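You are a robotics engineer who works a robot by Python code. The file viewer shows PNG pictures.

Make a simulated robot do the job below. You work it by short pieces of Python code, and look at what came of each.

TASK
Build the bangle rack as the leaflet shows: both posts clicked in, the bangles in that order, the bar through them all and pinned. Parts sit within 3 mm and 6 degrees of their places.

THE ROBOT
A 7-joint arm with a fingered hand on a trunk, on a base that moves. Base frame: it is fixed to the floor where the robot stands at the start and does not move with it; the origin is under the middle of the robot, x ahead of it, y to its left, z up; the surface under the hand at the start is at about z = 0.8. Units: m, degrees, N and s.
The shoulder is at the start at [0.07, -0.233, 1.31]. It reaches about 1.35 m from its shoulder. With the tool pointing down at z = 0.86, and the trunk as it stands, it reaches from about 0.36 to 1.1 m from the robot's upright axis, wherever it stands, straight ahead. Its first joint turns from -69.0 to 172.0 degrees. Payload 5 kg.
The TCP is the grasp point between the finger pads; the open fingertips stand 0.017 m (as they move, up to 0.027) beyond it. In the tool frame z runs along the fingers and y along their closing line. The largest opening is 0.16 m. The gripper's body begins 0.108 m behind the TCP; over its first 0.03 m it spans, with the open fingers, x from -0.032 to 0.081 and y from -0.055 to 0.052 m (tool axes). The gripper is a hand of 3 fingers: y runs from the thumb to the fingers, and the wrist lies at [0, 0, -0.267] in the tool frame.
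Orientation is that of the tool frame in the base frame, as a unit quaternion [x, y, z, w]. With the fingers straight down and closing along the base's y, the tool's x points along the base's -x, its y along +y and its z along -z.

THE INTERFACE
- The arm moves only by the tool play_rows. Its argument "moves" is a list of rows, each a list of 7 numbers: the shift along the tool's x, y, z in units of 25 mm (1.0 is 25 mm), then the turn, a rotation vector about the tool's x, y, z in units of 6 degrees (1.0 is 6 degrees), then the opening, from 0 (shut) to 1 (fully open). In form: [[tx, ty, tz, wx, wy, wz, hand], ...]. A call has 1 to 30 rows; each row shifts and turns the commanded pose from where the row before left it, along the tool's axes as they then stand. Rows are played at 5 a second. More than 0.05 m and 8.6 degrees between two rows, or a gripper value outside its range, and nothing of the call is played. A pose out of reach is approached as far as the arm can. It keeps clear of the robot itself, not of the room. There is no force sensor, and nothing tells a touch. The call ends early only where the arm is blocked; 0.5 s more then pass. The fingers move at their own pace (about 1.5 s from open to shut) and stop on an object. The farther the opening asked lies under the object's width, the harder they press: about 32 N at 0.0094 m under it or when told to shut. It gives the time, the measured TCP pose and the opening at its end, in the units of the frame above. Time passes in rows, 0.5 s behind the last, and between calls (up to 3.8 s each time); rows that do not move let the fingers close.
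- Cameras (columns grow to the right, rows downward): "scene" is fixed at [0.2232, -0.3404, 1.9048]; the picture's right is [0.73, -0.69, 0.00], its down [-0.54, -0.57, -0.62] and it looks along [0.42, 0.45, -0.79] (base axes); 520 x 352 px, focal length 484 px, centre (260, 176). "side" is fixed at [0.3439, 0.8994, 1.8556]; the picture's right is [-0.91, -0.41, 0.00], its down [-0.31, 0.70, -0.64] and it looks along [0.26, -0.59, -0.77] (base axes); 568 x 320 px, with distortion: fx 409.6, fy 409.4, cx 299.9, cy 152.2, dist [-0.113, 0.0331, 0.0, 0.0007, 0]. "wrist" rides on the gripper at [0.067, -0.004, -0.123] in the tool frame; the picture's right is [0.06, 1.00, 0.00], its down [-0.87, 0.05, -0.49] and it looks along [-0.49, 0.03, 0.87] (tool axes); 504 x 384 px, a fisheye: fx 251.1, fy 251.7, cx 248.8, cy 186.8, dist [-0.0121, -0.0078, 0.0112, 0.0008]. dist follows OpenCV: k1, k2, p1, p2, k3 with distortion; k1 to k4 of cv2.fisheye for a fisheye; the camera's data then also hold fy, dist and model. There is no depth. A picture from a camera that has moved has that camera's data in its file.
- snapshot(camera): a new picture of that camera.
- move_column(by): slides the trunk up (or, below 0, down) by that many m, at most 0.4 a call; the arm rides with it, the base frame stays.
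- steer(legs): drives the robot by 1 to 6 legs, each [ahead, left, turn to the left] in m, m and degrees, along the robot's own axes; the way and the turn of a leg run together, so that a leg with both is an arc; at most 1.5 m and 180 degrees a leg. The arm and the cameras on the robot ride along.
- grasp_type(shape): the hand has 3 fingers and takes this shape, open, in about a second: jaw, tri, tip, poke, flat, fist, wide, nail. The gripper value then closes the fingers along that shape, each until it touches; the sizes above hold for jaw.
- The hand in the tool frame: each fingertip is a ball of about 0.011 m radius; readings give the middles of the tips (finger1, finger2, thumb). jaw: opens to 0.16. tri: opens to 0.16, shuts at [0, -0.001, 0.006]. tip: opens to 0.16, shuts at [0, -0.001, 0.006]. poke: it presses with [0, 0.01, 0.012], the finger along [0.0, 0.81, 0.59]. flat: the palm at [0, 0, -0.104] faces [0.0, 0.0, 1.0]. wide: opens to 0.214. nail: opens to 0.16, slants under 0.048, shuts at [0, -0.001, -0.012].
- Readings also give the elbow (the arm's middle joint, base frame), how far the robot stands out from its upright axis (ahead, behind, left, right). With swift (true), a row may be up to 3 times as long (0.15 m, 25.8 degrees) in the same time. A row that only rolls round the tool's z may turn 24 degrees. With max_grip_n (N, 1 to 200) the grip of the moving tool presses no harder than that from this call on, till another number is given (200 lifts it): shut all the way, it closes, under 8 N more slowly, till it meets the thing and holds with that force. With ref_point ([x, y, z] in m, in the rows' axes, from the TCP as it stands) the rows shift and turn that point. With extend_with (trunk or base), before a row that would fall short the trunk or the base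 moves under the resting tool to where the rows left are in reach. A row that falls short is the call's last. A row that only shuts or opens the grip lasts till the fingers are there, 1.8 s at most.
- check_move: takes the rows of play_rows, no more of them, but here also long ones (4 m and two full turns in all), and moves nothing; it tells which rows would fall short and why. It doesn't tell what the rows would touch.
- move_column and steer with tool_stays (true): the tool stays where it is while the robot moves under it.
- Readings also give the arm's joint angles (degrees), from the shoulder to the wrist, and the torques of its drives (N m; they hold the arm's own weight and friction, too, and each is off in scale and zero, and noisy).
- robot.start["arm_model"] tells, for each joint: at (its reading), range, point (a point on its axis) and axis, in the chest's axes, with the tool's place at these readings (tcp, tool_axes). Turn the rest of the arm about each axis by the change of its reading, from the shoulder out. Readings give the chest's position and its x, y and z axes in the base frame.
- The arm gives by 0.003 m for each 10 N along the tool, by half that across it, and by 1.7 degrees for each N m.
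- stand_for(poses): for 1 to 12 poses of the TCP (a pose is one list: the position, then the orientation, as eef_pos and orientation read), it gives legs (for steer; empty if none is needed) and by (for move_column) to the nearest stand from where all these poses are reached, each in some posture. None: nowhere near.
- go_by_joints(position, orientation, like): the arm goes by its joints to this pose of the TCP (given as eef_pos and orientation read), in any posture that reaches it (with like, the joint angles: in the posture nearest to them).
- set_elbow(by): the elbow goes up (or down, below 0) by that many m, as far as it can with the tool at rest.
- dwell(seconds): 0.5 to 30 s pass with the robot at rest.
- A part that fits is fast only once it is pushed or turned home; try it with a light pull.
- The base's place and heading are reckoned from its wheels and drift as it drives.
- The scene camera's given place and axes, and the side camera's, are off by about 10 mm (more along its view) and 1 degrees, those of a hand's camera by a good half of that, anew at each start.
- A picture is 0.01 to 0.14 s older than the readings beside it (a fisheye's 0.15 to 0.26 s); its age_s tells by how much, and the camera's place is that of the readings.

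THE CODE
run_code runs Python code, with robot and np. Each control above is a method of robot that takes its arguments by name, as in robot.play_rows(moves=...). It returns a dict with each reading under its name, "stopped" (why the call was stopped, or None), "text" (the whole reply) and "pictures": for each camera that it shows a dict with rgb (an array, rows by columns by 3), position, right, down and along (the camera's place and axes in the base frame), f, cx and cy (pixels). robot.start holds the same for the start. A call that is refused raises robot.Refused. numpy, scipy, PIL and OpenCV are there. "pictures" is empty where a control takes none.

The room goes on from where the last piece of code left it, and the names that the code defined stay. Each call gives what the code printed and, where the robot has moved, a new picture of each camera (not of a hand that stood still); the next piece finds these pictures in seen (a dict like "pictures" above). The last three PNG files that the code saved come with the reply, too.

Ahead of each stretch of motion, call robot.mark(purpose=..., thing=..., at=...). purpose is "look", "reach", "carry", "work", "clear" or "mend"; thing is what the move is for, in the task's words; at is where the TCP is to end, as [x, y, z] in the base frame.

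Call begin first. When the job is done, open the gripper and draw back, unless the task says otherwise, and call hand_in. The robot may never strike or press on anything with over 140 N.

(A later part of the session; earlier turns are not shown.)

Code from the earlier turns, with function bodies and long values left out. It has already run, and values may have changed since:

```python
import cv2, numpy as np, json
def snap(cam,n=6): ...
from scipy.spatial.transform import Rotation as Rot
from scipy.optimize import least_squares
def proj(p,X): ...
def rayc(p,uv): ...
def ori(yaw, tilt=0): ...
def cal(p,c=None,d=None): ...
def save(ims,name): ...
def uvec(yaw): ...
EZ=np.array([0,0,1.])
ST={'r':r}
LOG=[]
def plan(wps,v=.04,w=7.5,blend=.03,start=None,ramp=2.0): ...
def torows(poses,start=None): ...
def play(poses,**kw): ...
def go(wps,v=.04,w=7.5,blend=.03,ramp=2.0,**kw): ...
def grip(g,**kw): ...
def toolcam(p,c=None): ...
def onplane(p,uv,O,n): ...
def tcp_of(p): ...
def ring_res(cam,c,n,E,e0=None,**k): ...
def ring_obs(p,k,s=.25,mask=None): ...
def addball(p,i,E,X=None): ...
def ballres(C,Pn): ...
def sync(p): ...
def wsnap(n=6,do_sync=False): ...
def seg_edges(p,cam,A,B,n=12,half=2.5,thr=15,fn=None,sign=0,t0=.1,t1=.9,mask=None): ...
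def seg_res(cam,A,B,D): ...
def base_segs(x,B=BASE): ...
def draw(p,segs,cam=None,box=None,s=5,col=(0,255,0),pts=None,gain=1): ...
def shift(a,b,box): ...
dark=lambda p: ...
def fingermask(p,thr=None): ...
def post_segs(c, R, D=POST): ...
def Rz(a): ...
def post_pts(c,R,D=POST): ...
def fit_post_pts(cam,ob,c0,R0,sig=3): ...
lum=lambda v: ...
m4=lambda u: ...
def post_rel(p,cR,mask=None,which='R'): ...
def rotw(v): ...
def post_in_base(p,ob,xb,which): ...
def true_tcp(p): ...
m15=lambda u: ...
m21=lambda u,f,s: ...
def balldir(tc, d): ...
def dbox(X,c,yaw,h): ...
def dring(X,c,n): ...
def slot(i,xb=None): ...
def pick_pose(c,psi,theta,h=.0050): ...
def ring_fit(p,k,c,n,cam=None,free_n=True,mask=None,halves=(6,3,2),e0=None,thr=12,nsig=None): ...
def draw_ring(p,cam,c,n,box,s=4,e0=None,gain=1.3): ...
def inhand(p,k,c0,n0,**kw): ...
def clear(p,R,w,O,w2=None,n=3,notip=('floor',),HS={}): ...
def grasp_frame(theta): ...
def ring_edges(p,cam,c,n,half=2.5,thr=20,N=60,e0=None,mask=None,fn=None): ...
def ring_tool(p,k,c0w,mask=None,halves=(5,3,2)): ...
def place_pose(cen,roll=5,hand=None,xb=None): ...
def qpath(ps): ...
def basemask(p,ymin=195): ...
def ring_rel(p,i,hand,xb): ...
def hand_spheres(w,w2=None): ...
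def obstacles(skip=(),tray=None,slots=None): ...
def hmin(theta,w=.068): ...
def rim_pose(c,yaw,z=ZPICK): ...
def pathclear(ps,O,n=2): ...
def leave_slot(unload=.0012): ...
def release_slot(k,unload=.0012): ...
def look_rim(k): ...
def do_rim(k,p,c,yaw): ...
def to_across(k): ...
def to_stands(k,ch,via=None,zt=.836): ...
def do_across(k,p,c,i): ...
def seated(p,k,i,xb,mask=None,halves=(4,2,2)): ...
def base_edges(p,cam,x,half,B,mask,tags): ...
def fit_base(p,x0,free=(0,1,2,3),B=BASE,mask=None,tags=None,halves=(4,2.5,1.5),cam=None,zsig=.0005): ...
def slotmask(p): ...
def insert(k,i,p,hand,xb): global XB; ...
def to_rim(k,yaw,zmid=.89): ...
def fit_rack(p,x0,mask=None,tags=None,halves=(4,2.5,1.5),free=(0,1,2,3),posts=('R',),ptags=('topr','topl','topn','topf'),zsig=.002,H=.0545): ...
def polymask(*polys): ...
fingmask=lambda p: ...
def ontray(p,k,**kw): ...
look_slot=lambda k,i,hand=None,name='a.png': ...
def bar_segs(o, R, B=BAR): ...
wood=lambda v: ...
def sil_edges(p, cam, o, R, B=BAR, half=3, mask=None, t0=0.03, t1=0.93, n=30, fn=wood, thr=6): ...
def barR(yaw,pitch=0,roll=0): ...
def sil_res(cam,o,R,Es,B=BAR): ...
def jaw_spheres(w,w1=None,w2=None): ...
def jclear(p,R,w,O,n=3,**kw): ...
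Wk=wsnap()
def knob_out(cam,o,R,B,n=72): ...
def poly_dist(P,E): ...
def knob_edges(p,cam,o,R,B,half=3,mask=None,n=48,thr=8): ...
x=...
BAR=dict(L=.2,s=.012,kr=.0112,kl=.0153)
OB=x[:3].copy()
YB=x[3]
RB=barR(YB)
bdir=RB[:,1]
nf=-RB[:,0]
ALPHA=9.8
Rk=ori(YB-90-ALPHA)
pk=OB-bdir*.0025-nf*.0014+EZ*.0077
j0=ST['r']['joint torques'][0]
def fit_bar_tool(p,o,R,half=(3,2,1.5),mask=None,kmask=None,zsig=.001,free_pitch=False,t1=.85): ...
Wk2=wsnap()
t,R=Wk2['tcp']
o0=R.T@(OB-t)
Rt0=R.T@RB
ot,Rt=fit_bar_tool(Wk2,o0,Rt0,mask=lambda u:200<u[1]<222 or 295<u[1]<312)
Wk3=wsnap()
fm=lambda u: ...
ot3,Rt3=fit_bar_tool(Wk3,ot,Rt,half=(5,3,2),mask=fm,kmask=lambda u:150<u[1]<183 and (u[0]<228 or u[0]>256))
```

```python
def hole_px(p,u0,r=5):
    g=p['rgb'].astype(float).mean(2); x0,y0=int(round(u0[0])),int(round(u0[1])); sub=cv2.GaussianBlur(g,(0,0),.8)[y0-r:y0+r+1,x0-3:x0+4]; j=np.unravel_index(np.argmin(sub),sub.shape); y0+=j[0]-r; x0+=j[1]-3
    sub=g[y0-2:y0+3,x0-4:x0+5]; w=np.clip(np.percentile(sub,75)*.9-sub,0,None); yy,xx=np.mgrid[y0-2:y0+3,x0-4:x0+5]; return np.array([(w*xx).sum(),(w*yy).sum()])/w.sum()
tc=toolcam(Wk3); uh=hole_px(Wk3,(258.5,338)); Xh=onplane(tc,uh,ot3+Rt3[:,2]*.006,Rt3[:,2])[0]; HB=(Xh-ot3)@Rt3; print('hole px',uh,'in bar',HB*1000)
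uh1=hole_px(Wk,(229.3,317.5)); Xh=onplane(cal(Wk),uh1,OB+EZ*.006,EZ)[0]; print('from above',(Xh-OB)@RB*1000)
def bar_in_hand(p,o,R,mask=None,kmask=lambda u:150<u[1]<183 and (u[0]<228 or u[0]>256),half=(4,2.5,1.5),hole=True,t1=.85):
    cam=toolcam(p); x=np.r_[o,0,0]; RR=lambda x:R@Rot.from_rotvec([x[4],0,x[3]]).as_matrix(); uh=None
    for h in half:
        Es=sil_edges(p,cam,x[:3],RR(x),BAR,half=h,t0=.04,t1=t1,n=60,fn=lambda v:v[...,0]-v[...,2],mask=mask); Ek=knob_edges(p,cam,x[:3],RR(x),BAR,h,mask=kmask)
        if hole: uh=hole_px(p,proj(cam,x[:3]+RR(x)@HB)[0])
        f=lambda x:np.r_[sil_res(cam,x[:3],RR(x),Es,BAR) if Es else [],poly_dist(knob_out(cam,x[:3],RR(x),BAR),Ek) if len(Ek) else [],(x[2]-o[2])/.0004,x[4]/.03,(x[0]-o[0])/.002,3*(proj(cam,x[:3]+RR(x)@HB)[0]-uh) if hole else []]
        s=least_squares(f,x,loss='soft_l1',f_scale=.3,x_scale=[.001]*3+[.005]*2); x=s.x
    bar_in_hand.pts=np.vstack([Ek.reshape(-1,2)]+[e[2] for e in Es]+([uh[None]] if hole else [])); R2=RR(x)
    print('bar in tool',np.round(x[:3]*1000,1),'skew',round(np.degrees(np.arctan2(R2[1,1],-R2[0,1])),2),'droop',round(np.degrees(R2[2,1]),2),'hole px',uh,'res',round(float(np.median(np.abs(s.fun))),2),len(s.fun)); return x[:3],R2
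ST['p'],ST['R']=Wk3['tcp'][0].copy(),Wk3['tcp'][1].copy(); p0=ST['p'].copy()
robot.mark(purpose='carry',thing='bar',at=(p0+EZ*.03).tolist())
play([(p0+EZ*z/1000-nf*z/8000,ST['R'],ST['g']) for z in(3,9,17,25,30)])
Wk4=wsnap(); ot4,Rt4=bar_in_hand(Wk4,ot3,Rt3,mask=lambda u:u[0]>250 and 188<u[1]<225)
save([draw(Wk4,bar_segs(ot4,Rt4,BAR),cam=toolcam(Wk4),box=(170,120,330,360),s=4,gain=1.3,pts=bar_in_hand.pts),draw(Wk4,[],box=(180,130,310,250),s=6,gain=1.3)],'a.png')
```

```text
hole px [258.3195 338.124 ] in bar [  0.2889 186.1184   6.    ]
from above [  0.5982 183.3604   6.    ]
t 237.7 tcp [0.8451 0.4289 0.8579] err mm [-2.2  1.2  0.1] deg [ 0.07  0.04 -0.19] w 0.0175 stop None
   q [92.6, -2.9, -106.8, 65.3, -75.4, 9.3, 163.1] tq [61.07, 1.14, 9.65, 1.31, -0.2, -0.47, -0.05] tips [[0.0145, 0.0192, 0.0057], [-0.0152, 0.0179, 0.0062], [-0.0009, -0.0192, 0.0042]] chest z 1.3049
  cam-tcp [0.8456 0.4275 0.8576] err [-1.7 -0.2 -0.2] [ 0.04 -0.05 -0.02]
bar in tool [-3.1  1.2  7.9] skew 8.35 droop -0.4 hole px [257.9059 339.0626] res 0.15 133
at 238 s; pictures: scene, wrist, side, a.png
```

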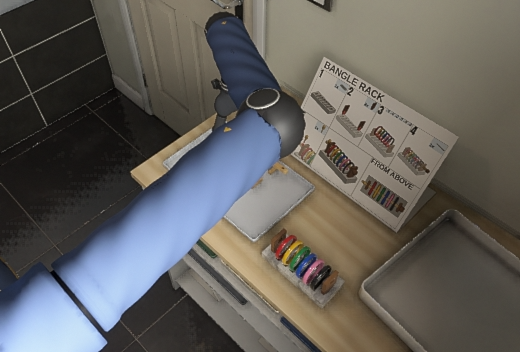

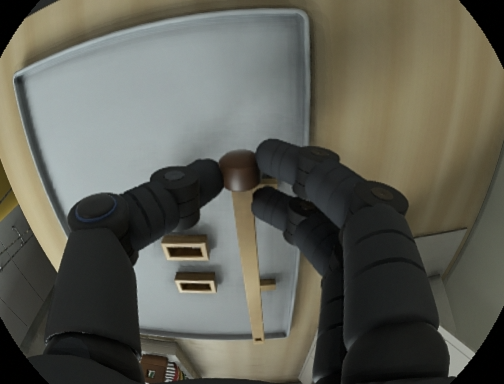

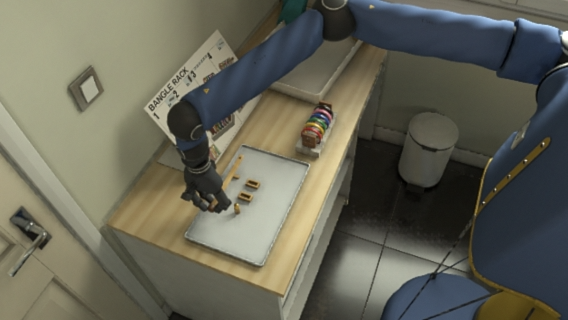

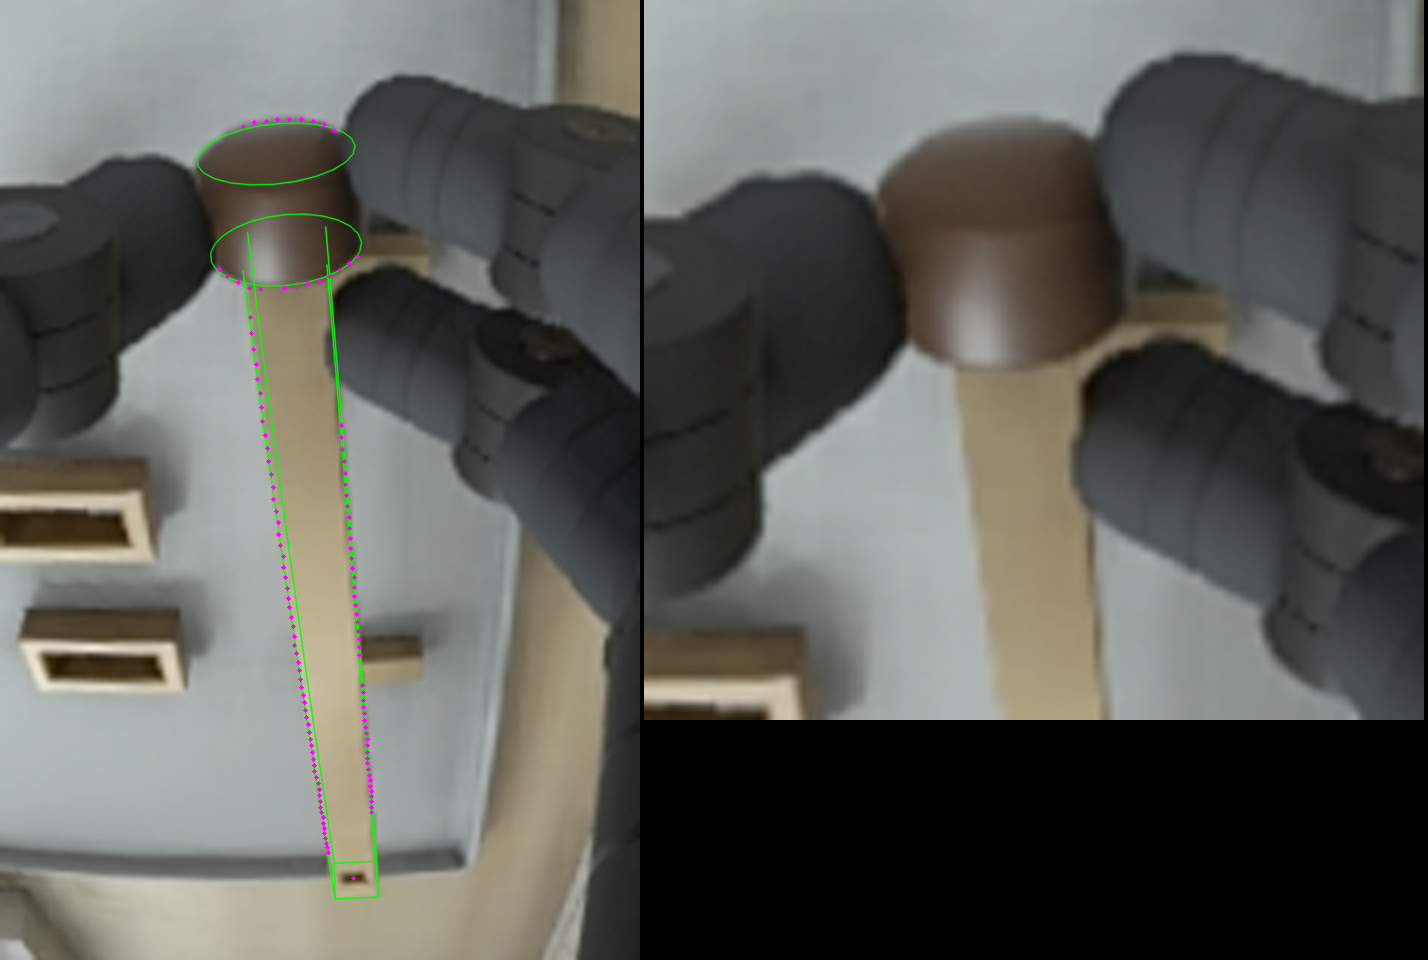

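```python
XB=np.array([.6970,-.0010,.8260,3.3]); HZ=.0373
def hole(side,xb=None): xb=XB if xb is None else xb; return xb[:3]+uvec(xb[3])[1]*.082*side+EZ*HZ
def bar_pose(tipgap,ot,Rt,xb=None,dz=0,pitch=0):
    # tool pose with the bar's tip tipgap before the right post's outer face; pitch>0 raises the knob end
    xb=XB if xb is None else xb; ux,uy=uvec(xb[3]); Rw=np.c_[ux,uy,EZ]@Rot.from_euler('x',-pitch,degrees=True).as_matrix()
    tip=hole(-1,xb)-uy*(.005+tipgap)+EZ*dz; R=Rw@Rt.T; return tip-Rw[:,1]*BAR['L']-R@ot,R
print(np.linalg.det(Rt4),Rt4.round(3))
O=obstacles(); O.pop('floor'); O.pop('bar')
O['white']=lambda X:dbox(X,np.array([.919,-.39,.825]),-3.0,np.array([.181,.243,.025]))
print([round(float(O['white'](np.array([[.74,y,.83]]))[0]),4) for y in(-.17,-.22,-.3)])
pf,Rf=bar_pose(.014,ot4,Rt4,pitch=1.0); print(pf,jclear(pf,Rf,.018,O))
ST['p'],ST['R']=Wk4['tcp'][0].copy(),Wk4['tcp'][1].copy()
wps=[([.805,.36,.925],ori(-72),None,.035),([.685,.03,.945],ori(5),None,.045),([.712,-.27,.925],ori(72),None,.045),(pf+[0,-.004,.022],Rf,None,.03),(pf,None,None,.014)]
ps=plan(wps,w=8.4,blend=.035,ramp=1.7); ss=np.linspace(-.015,.2,30)
def barclear(p,R,O,ot=ot4,Rt=Rt4):
    X=p+(ot+np.outer(ss,Rt[:,1]))@R.T; return min((round(float(f(X).min())*1000-7,1),k) for k,f in O.items())
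print(len(ps)); Q=qpath(ps)
for (p_,R_,g),q in zip(ps,Q): print(p_.round(3),barclear(p_,R_,O),jclear(p_,R_,.018,O,1)[0],q.round(0))
print(robot.check_move(moves=torows(ps[:30]))['text'])
```

```text
1.0000000000000029 [[-0.145 -0.989  0.007]
 [-0.989  0.145 -0.003]
 [ 0.002 -0.007 -1.   ]]
[0.0093, 0.0067, 0.0025]
[ 0.7152 -0.3045  0.8747] [(9.4, 'white', 'thtip'), (181.5, 'base', 'f2tip'), (185.6, 'postR', 'f2')]
25
[0.842 0.421 0.864] (35.2, 'rim') (24.0, 'pin', 'th') [  93.   -2. -108.   66.  -75.   10.  161.    0.]
[0.83  0.401 0.884] (36.4, 'pin') (21.3, 'pin', 'thtip') [  95.    0. -108.   71.  -74.   10.  157.    0.]
[0.816 0.378 0.906] (44.8, 'pin') (41.4, 'pin', 'thtip') [  97.    3. -108.   77.  -74.   11.  152.    0.]
[0.802 0.349 0.923] (62.8, 'pin') (61.9, 'pin', 'f1tip') [ 100.    7. -109.   82.  -73.   12.  146.    0.]
[0.789 0.315 0.928] (84.0, 'pin') (76.0, 'pin', 'f1tip') [ 101.   10. -111.   88.  -72.   12.  139.    0.]
[0.776 0.279 0.93 ] (82.3, 'leaflet') (98.4, 'rim', 'thtip') [ 103.   14. -112.   92.  -70.   12.  132.    0.]
[0.763 0.244 0.932] (78.4, 'leaflet') (100.5, 'rim', 'thtip') [ 104.   17. -114.   97.  -69.   11.  124.    0.]
[0.75  0.209 0.934] (77.3, 'leaflet') (102.4, 'postL', 'th') [ 106.   20. -116.  101.  -68.   11.  116.    0.]
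[0.737 0.173 0.936] (79.5, 'leaflet') (74.0, 'postL', 'th') [ 107.   24. -117.  104.  -67.   10.  107.    0.]
[0.724 0.138 0.938] (65.1, 'postL') (50.1, 'postL', 'thtip') [ 109.   27. -119.  107.  -66.   10.   98.    0.]
[0.711 0.102 0.941] (47.5, 'postL') (43.4, 'postL', 'thtip') [ 110.   31. -121.  110.  -65.   10.   89.    0.]
[0.698 0.067 0.943] (45.5, 'slot0') (43.6, 'slot0', 'thtip') [ 112.   34. -122.  113.  -65.    9.   79.    0.]
[0.689 0.031 0.944] (46.4, 'slot1') (44.7, 'slot2', 'thtip') [ 113.   38. -124.  115.  -65.    9.   69.    0.]
[ 0.688 -0.006  0.943] (45.4, 'slot3') (43.6, 'slot4', 'thtip') [ 114.   41. -126.  115.  -65.    9.   57.    0.]
[ 0.692 -0.043  0.94 ] (42.6, 'slot4') (40.7, 'slot5', 'thtip') [ 115.   44. -128.  114.  -65.    9.   45.    0.]
[ 0.695 -0.08   0.938] (40.9, 'slot5') (39.5, 'slot5', 'f2tip') [ 116.   46. -130.  113.  -65.    9.   33.    0.]
[ 0.698 -0.117  0.935] (40.1, 'postR') (39.4, 'postR', 'f2tip') [ 117.   49. -131.  111.  -65.    9.   20.    0.]
[ 0.702 -0.154  0.933] (41.9, 'postR') (52.5, 'postR', 'f2tip') [ 118.   51. -133.  110.  -65.    9.    8.    0.]
[ 0.705 -0.191  0.93 ] (44.8, 'postR') (68.1, 'white', 'thtip') [ 118.   54. -134.  108.  -65.    9.   -5.    0.]
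[ 0.708 -0.228  0.928] (43.1, 'postR') (63.7, 'white', 'thtip') [ 119.   56. -135.  105.  -66.   10.  -17.    0.]
[ 0.711 -0.264  0.924] (34.1, 'postR') (58.4, 'white', 'thtip') [ 119.   57. -137.  103.  -66.   10.  -30.    0.]
[ 0.714 -0.291  0.909] (12.7, 'postR') (43.5, 'white', 'thtip') [ 118.   58. -138.  101.  -65.    9.  -41.    0.]
[ 0.715 -0.307  0.891] (9.5, 'postR') (25.2, 'white', 'thtip') [ 117.   59. -138.   99.  -64.    8.  -48.    0.]
[ 0.715 -0.305  0.879] (7.7, 'postR') (13.2, 'white', 'thtip') [ 115.   59. -137.   99.  -64.    8.  -48.    0.]
[ 0.715 -0.305  0.875] (7.0, 'postR') (9.4, 'white', 'thtip') [ 114.   59. -136.   99.  -64.    7.  -48.    0.]
every row is in reach
fingertips at the last pose, as now bent (base frame): [[0.693, -0.316, 0.87], [0.696, -0.286, 0.869], [0.732, -0.304, 0.872]]
at 238 s; pictures: scene, wrist, side
```

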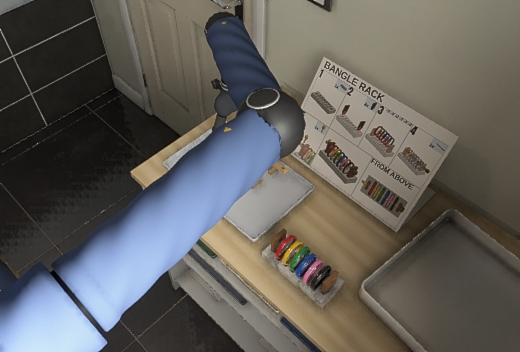

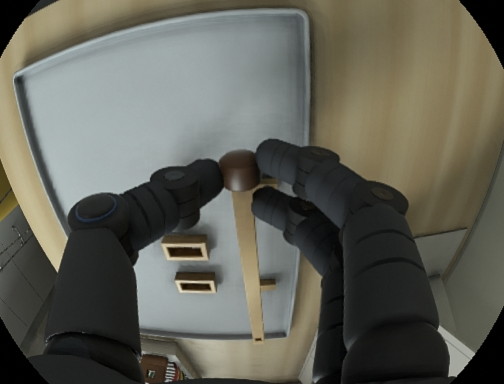

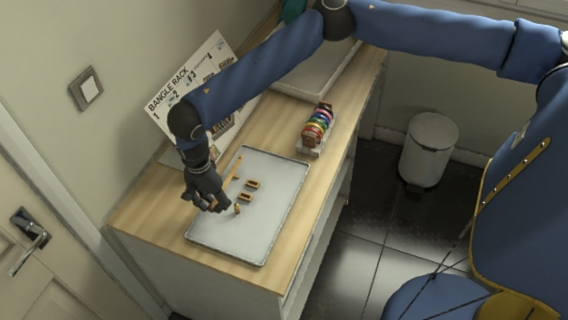

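```python
wps=[([.805,.36,.925],ori(-72),None,.035),([.685,.03,.945],ori(5),None,.045),([.712,-.295,.93],ori(79),None,.045),(pf+[0,-.007,.024],Rf,None,.022),(pf,None,None,.012)]
ps=plan(wps,w=8.4,blend=.03,ramp=1.8); print(len(ps),[barclear(p_,R_,O) for p_,R_,g in ps[-8:]])
robot.mark(purpose='carry',thing='bar',at=pf.tolist()); play(ps)
Wk5=wsnap(); print(ST['r']['elbow'])
ot5,Rt5=bar_in_hand(Wk5,ot4,Rt4,mask=lambda u:u[0]>250 and 188<u[1]<225)
t,R=Wk5['tcp']; ux,uy=uvec(XB[3]); Mx=np.c_[ux,uy,EZ]
def rack_segs(xb):
    ux,uy=uvec(xb[3]); Mx=np.c_[ux,uy,EZ]; sg=[s for s in base_segs(xb) if s[0][0]=='B']
    for s,nm in((-1,'R'),(1,'L')):
        sg+=[(nm+t,A,B) for t,A,B in post_segs(xb[:3]+uy*.082*s+EZ*.0545,Mx) if t in('topr','topl','topn','topf','nr','fr')]
    h=.00775; C=[hole(-1,xb)-uy*.005+ux*a*h+EZ*b*h for a,b in((-1,-1),(1,-1),(1,1),(-1,1))]; sg+=[('hole%d'%i,C[i],C[(i+1)%4]) for i in range(4)]
    return sg
sg=rack_segs(XB)+bar_segs(t+R@ot5,R@Rt5,BAR)
save([draw(Wk5,sg,box=(205,290,320,384),s=6,gain=1.3),draw(Wk5,[],box=(205,290,320,384),s=6,gain=1.3)],'a.png')
S1=snap('scene')[0]; S2=snap('side')[0]
save([draw(S1,sg,box=(285,240,385,330),s=7),draw(S1,[],box=(285,240,385,330),s=7)],'b.png')
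```

```text
27 [(46.9, 'postR'), (43.7, 'postR'), (37.8, 'postR'), (24.6, 'postR'), (13.7, 'postR'), (10.6, 'postR'), (7.9, 'postR'), (7.0, 'postR')]
t 243.6 tcp [ 0.7126 -0.3025  0.876 ] err mm [-2.6  2.   1.3] deg [-0.06  0.43 -0.22] w 0.0166 stop None
   q [109.6, 61.8, -126.5, 100.1, -70.5, 4.2, -48.5] tq [42.34, -11.1, 11.13, 2.56, -0.13, -0.63, -0.03] tips [[0.0145, 0.0192, 0.0057], [-0.0152, 0.0179, 0.0062], [-0.0009, -0.0192, 0.0042]] chest z 1.3083
  cam-tcp [ 0.7122 -0.3013  0.8763] err [-3.   3.3  1.5] [-0.02  0.17 -0.02]
[0.3548, -0.477, 1.3844]
bar in tool [-3.3  1.4  7.8] skew 7.04 droop 0.58 hole px [253.4959 336.8074] res 0.13 90
at 244 s; pictures: scene, wrist, side, a.png, b.png
```

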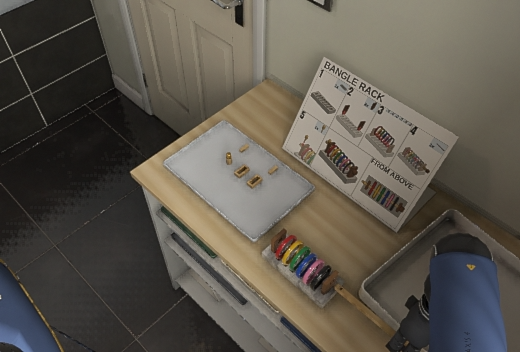

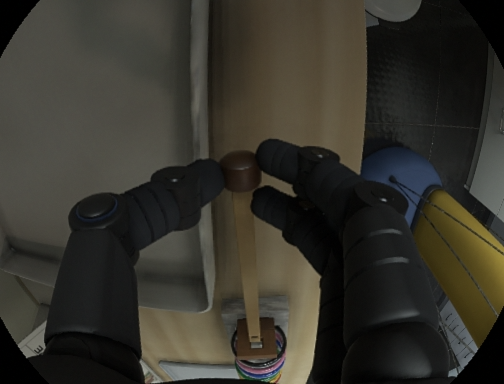

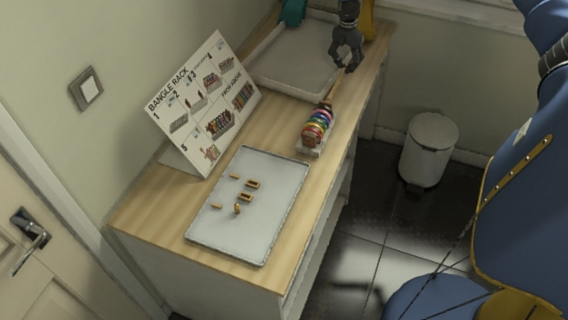

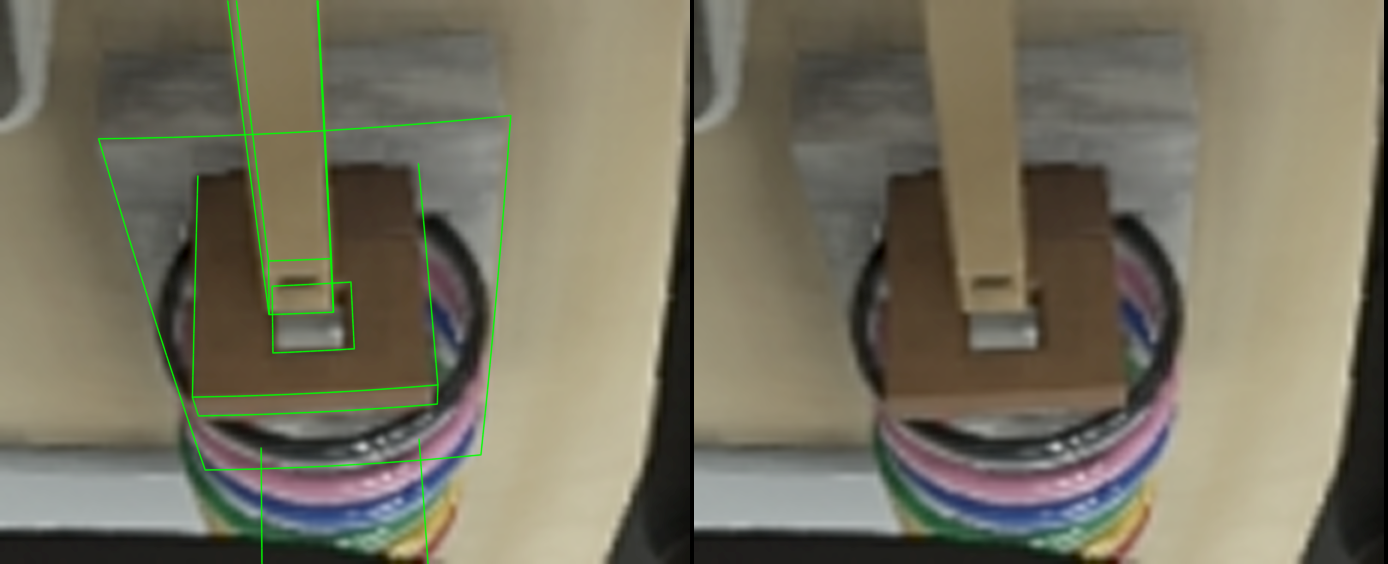

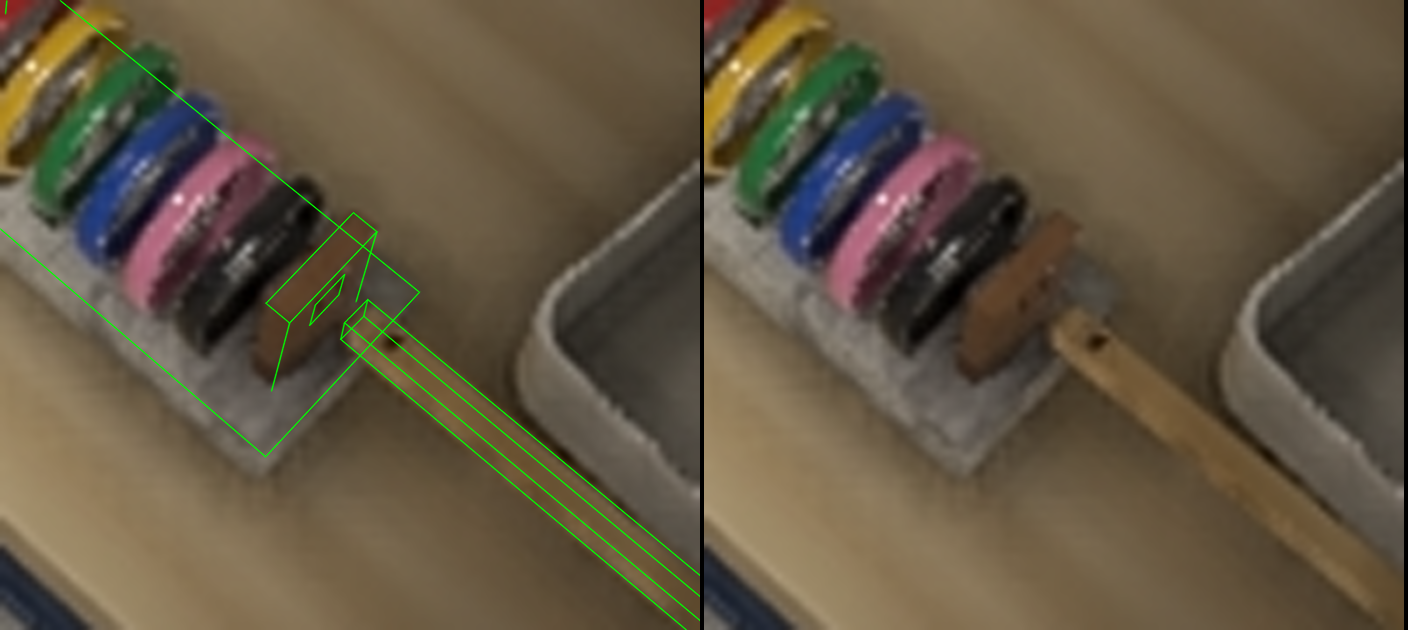

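```python
def fit_postR(p,x0,mask=None,halves=(3,2,1.5),tags=('Rtopr','Rtopl','Rnr','Rfr','Br','hole2','hole1','hole3'),sig=(.003,.002,.0015,.15),cam=None):
    cam=cam or cal(p); x=np.array(x0,float)
    for half in halves:
        Es=[]
        for i,(t,A,B) in enumerate(rack_segs(x)):
            if t not in tags: continue
            E=seg_edges(p,cam,A,B,n=14,half=half,thr=8,mask=mask,t0=.1,t1=.9)
            if len(E): Es.append((i,rayc(p,E),E))
        def f(y):
            sg=rack_segs(y); return np.r_[np.concatenate([seg_res(cam,sg[i][1],sg[i][2],D) for i,D,E in Es]),(y-x0)/sig*.5]
        s=least_squares(f,x,loss='soft_l1',f_scale=.3,x_scale=[.001]*3+[.3]); x=s.x
    sg=rack_segs(x); fit_postR.pts=np.vstack([e[2] for e in Es])
    print({sg[i][0]:(len(E),round(float(np.median(seg_res(cam,sg[i][1],sg[i][2],D))),2)) for i,D,E in Es},x); return x
def bar_rel(o,Rw,xb):
    ux,uy=uvec(xb[3]); Mx=np.c_[ux,uy,EZ]; b=Rw[:,1]@Mx; q=(o-hole(-1,xb))@Mx
    at=lambda y:(q+b*(y-q[1])/b[1])[[0,2]]*1000
    print('tip y from post face',round((q[1]+b[1]*BAR['L']+.005)*1000,1),'| x,z at knob',(q[[0,2]]*1000).round(1),'near hole',at(0).round(1),'far hole',at(.164).round(1),'| yaw,pitch deg',np.degrees(b[[0,2]]).round(2),'roll',round(np.degrees(Rw[2,0]),2))
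xb5=fit_postR(Wk5,XB,mask=lambda u:243<u[0]<262 and u[1]<343.5,tags=('Rtopr','Rtopl','Rnr','Rfr','Br'))
bar_rel(t+R@ot5,R@Rt5,xb5)
sg=rack_segs(xb5)+bar_segs(t+R@ot5,R@Rt5,BAR)
save([draw(Wk5,sg,box=(225,305,295,370),s=10,gain=1.4,pts=fit_postR.pts),draw(Wk5,[],box=(225,305,295,370),s=10,gain=1.4)],'a.png')
cs=cal(S1); uh=hole_px(S1,(340.8,288.3),r=2); Xh=t+R@(ot5+Rt5@HB); print('scene hole px',uh,'model',proj(cs,Xh),'on plane',(onplane(cs,uh,Xh,EZ)[0]-Xh)@Mx*1000)
```

```text
{'Br': (8, -0.37), 'Rtopr': (14, 0.25), 'Rnr': (12, 0.11), 'Rfr': (8, -0.46), 'Rtopl': (11, -0.56)} [ 0.6982 -0.0016  0.8267  3.3166]
tip y from post face -9.9 | x,z at knob [-4.3  4.4] near hole [ 0.8 -3.1] far hole [ 4.6 -8.8] | yaw,pitch deg [ 1.34 -1.99] roll -0.14
scene hole px [341.7102 287.705 ] model [[340.0915 287.7374]] on plane [ 2.6904 -2.6416  0.    ]
at 244 s; pictures: a.png
```

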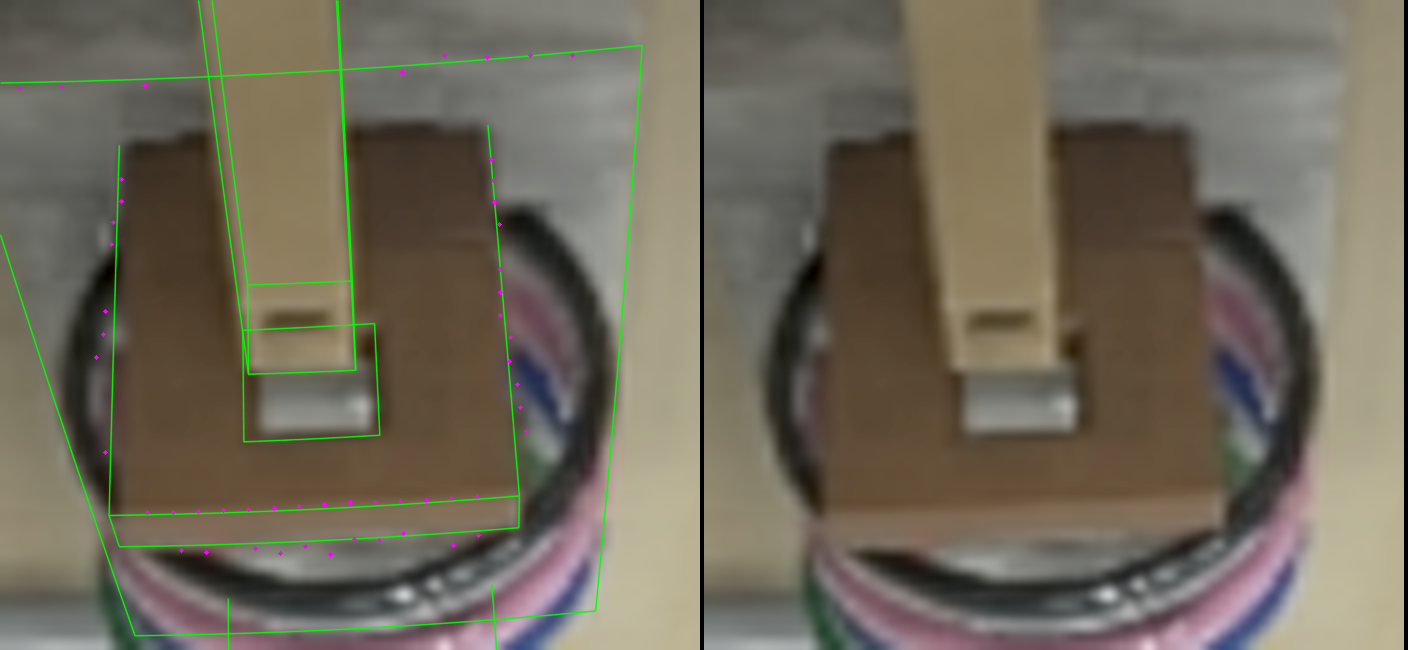

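```python
Wk6=wsnap(); ot6,Rt6=bar_in_hand(Wk6,ot5,Rt5,mask=lambda u:u[0]>250 and 188<u[1]<225)
t,R=Wk6['tcp']; xb6=fit_postR(Wk6,XB,mask=lambda u:243<u[0]<262 and u[1]<343.5,tags=('Rtopr','Rtopl','Rnr','Rfr','Br')); xb6[0]-=.0007; xb6[3]=3.3
Rt6c=Rt6@Rot.from_euler('x',.25,degrees=True).as_matrix(); bar_rel(t+R@ot6,R@Rt6c,xb6)
ST['p'],ST['R']=t.copy(),R.copy()
Rt6c=Rt6c@Rot.from_euler('y',0,degrees=True).as_matrix()
pa,Ra=bar_pose(.007,ot6,Rt6c,xb6,dz=.0002); pb,_=bar_pose(-.004,ot6,Rt6c,xb6,dz=.0002); pc,_=bar_pose(-.030,ot6,Rt6c,xb6,dz=.0002)
print('shift',(pa-t)*1000,'turn',np.degrees(Rot.from_matrix(Ra@R.T).as_rotvec()),jclear(pa,Ra,.018,O,1))
# the arm rests about 2 mm short in x; it catches up once it moves
dx=np.array([-.001,0,0])
robot.mark(purpose='work',thing='bar',at=pc.tolist())
go([(pa+dx,Ra,None,.003),(pb+dx,None,None,.005),(pc+dx,None,None,.008)],w=1.2,blend=.002,ramp=1.5)
Wk7=wsnap(); t,R=Wk7['tcp']
ot7,Rt7=bar_in_hand(Wk7,ot6,Rt6,mask=lambda u:(u[0]>250 and 188<u[1]<225) or u[1]>318,hole=False)
xb7=fit_postR(Wk7,XB,mask=lambda u:241<u[0]<263 and u[1]<335,tags=('Rtopr','Rtopl','Rnr','Rfr','Br')); bar_rel(t+R@ot7,R@Rt7,xb7)
sg=rack_segs(xb7)+bar_segs(t+R@ot7,R@Rt7,BAR)
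save([draw(Wk7,sg,box=(215,280,305,384),s=7,gain=1.4,pts=fit_postR.pts),draw(Wk7,[],box=(215,280,305,384),s=7,gain=1.4)],'a.png')
S1=snap('scene')[0]; save([draw(S1,sg,box=(255,220,355,315),s=7),draw(S1,[],box=(255,220,355,315),s=7)],'b.png')
```

```text
cam-tcp [ 0.7122 -0.3013  0.8763] err [-3.   3.3  1.5] [-0.02  0.17 -0.02]
bar in tool [-3.2  1.4  7.7] skew 7.02 droop 0.61 hole px [253.513  336.8006] res 0.13 93
{'Br': (8, -0.35), 'Rtopr': (14, 0.26), 'Rnr': (13, 0.11), 'Rfr': (8, -0.5), 'Rtopl': (11, -0.57)} [ 0.6982 -0.0016  0.8268  3.3161]
tip y from post face -9.9 | x,z at knob [-3.5  4.4] near hole [ 1.6 -2.2] far hole [ 5.4 -7.3] | yaw,pitch deg [ 1.35 -1.77] roll -0.14
shift [ 3.3844  2.7211 -4.3115] turn [ 1.7725 -0.0564  1.3486] [(6.7, 'white', 'thtip')]
t 245.7 tcp [ 0.7138 -0.2619  0.8719] err mm [ 1.3 -0.3 -0.1] deg [ 0.11 -0.24 -0.41] w 0.0159 stop None
   q [108.0, 60.7, -124.7, 102.1, -69.3, 4.4, -46.2] tq [42.27, -10.01, 10.82, 2.58, -0.19, -0.45, 0.0] tips [[0.0145, 0.0192, 0.0057], [-0.0152, 0.0179, 0.0062], [-0.0009, -0.0192, 0.0042]] chest z 1.3082
  cam-tcp [ 0.7134 -0.2618  0.8709] err [ 0.9 -0.2 -1. ] [ 0.01 -0.24 -0.24]
bar in tool [-3.1  1.3  7.7] skew 7.0 droop 1.74 hole px None res 0.11 95
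{'Br': (9, 0.23), 'Rtopr': (1, -1.51), 'Rnr': (11, -0.08), 'Rfr': (9, 0.14), 'Rtopl': (13, -0.06)} [ 0.699  -0.0051  0.8296  3.3035]
tip y from post face 33.2 | x,z at knob [-1.3 -3.6] near hole [-0.5 -7.8] far hole [  0.3 -11.7] | yaw,pitch deg [ 0.27 -1.38] roll 0.24
at 246 s; pictures: scene, wrist, side, a.png, b.png
```

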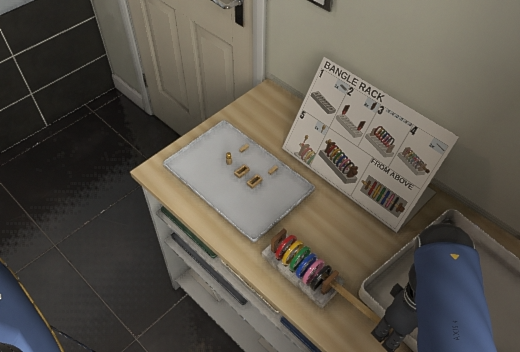

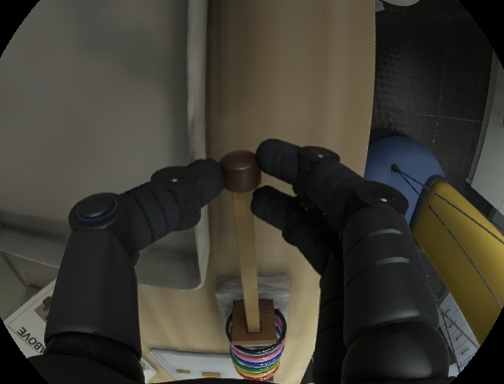

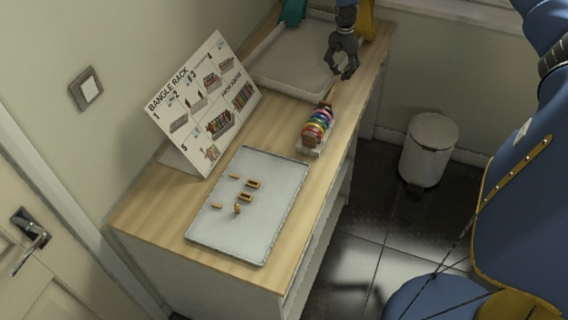

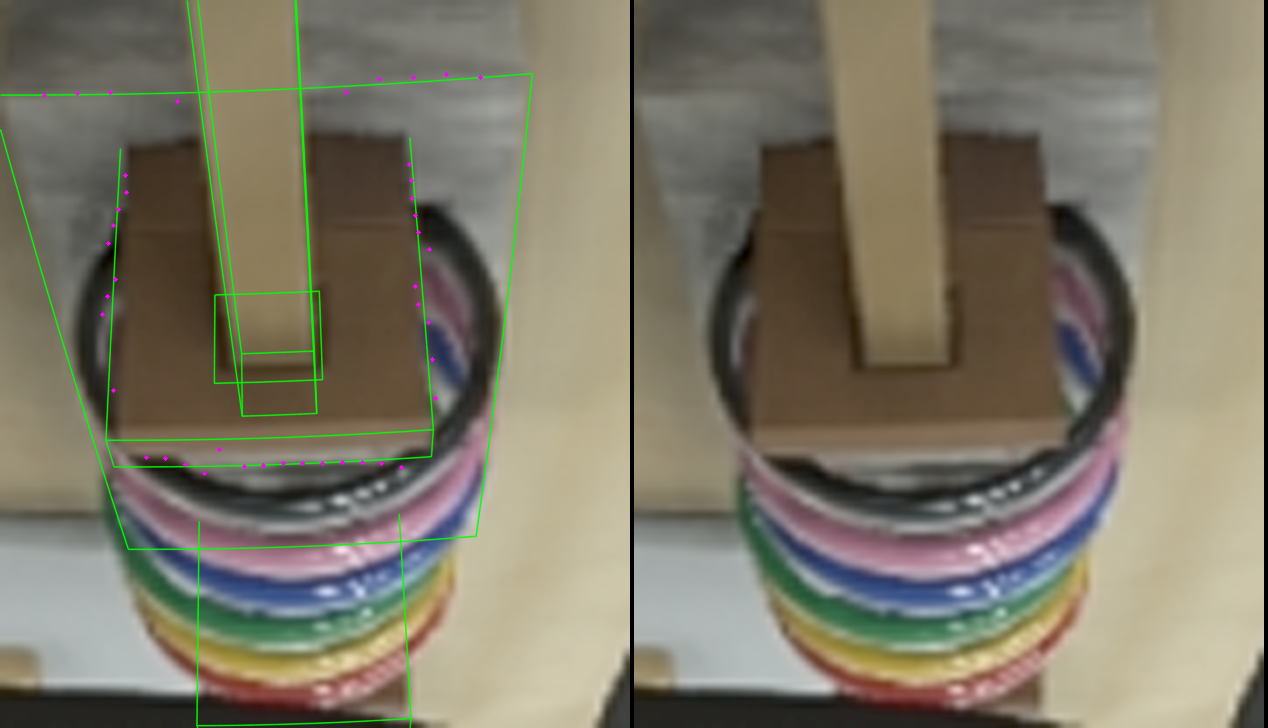

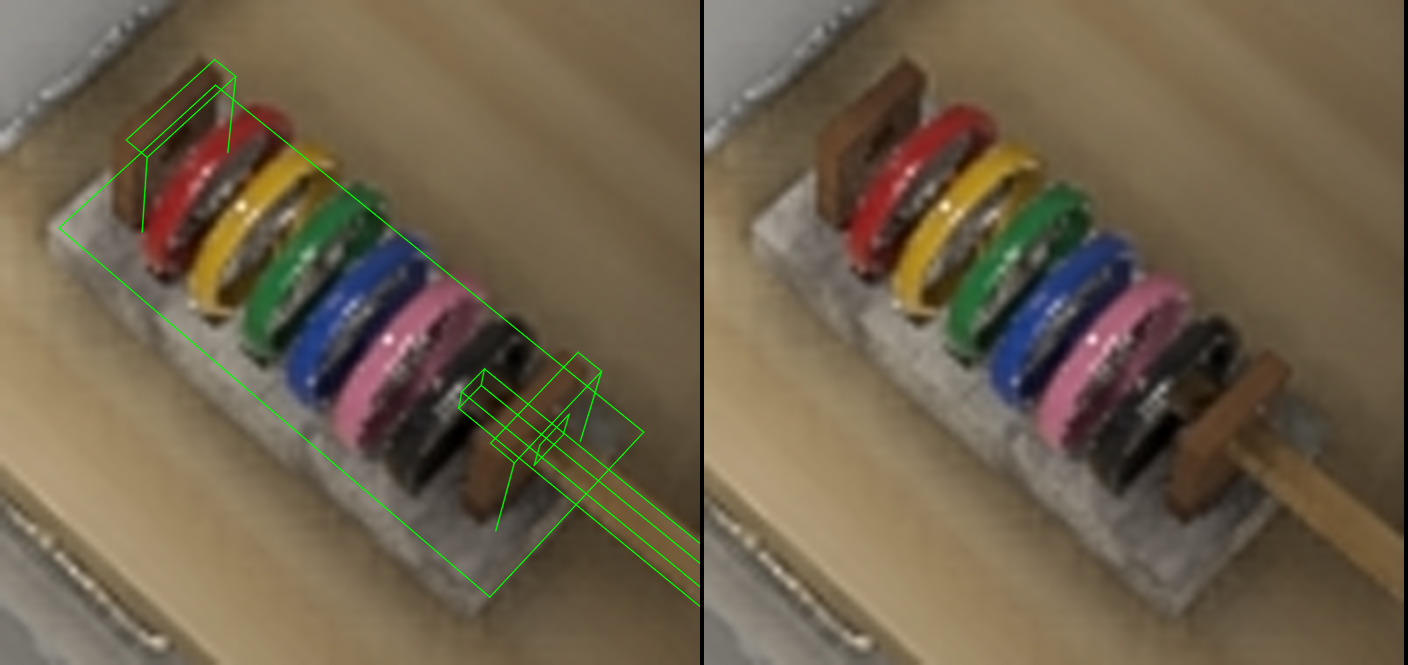

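```python
x0=XB+[.0008,0,0,0]
xb7=fit_postR(Wk7,x0,mask=lambda u:241<u[0]<263 and u[1]<335,tags=('Rtopr','Rnr','Rfr','Br'),halves=(2,1.5))
Rt7=Rt6c@Rot.from_euler('z',0,degrees=True).as_matrix(); bar_rel(t+R@ot7,R@Rt7,xb7)
sg=rack_segs(xb7)+bar_segs(t+R@ot7,R@Rt7,BAR)
save([draw(Wk7,sg,box=(215,280,305,384),s=7,gain=1.4,pts=fit_postR.pts)],'c.png')
ux,uy=uvec(3.3); pd=ST['p']+uy*.080
robot.mark(purpose='work',thing='bar',at=pd.tolist())
go([(pd,None,None,.014)],ramp=1.5)
Wk8=wsnap(); t,R=Wk8['tcp']
ot8,Rt8=bar_in_hand(Wk8,ot7,Rt7,mask=lambda u:(u[0]>250 and 188<u[1]<225) or u[1]>282,hole=False)
sg=rack_segs(x0)+bar_segs(t+R@ot8,R@Rt7,BAR)
save([draw(Wk8,sg,box=(195,215,315,384),s=5,gain=1.4),draw(Wk8,[],box=(195,215,315,384),s=5,gain=1.4)],'a.png')
S1=snap('scene')[0]; sg=rack_segs(XB)+bar_segs(t+R@ot8,R@Rt7,BAR); save([draw(S1,sg,box=(255,220,355,315),s=7),draw(S1,[],box=(255,220,355,315),s=7)],'b.png')
```

```text
{'Br': (9, -0.35), 'Rtopr': (14, 0.04), 'Rnr': (13, 0.04), 'Rfr': (12, -0.23)} [ 0.6988 -0.0009  0.8257  3.3162]
tip y from post face 29.1 | x,z at knob [-1.4  0.3] near hole [-0.6  0.3] far hole [0.1 0.3] | yaw,pitch deg [ 0.25 -0.  ] roll 0.24
t 247.7 tcp [ 0.7082 -0.1822  0.8726] err mm [ 0.3 -0.5  0.6] deg [ 0.03 -0.15 -0.41] w 0.0165 stop None
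   q [106.7, 56.0, -123.1, 106.8, -68.7, 3.1, -37.0] tq [43.78, -8.64, 11.28, 2.85, 0.11, -0.43, -0.02] tips [[0.0147, 0.0179, 0.0058], [-0.0143, 0.0168, 0.0062], [-0.0009, -0.0192, 0.0042]] chest z 1.3084
  cam-tcp [ 0.7086 -0.1822  0.8723] err [ 0.8 -0.4  0.3] [ 0.06 -0.21 -0.27]
bar in tool [-3.2  1.1  7.7] skew 6.92 droop 2.93 hole px None res 0.13 81
at 248 s; pictures: scene, wrist, side, c.png, a.png, b.png
```

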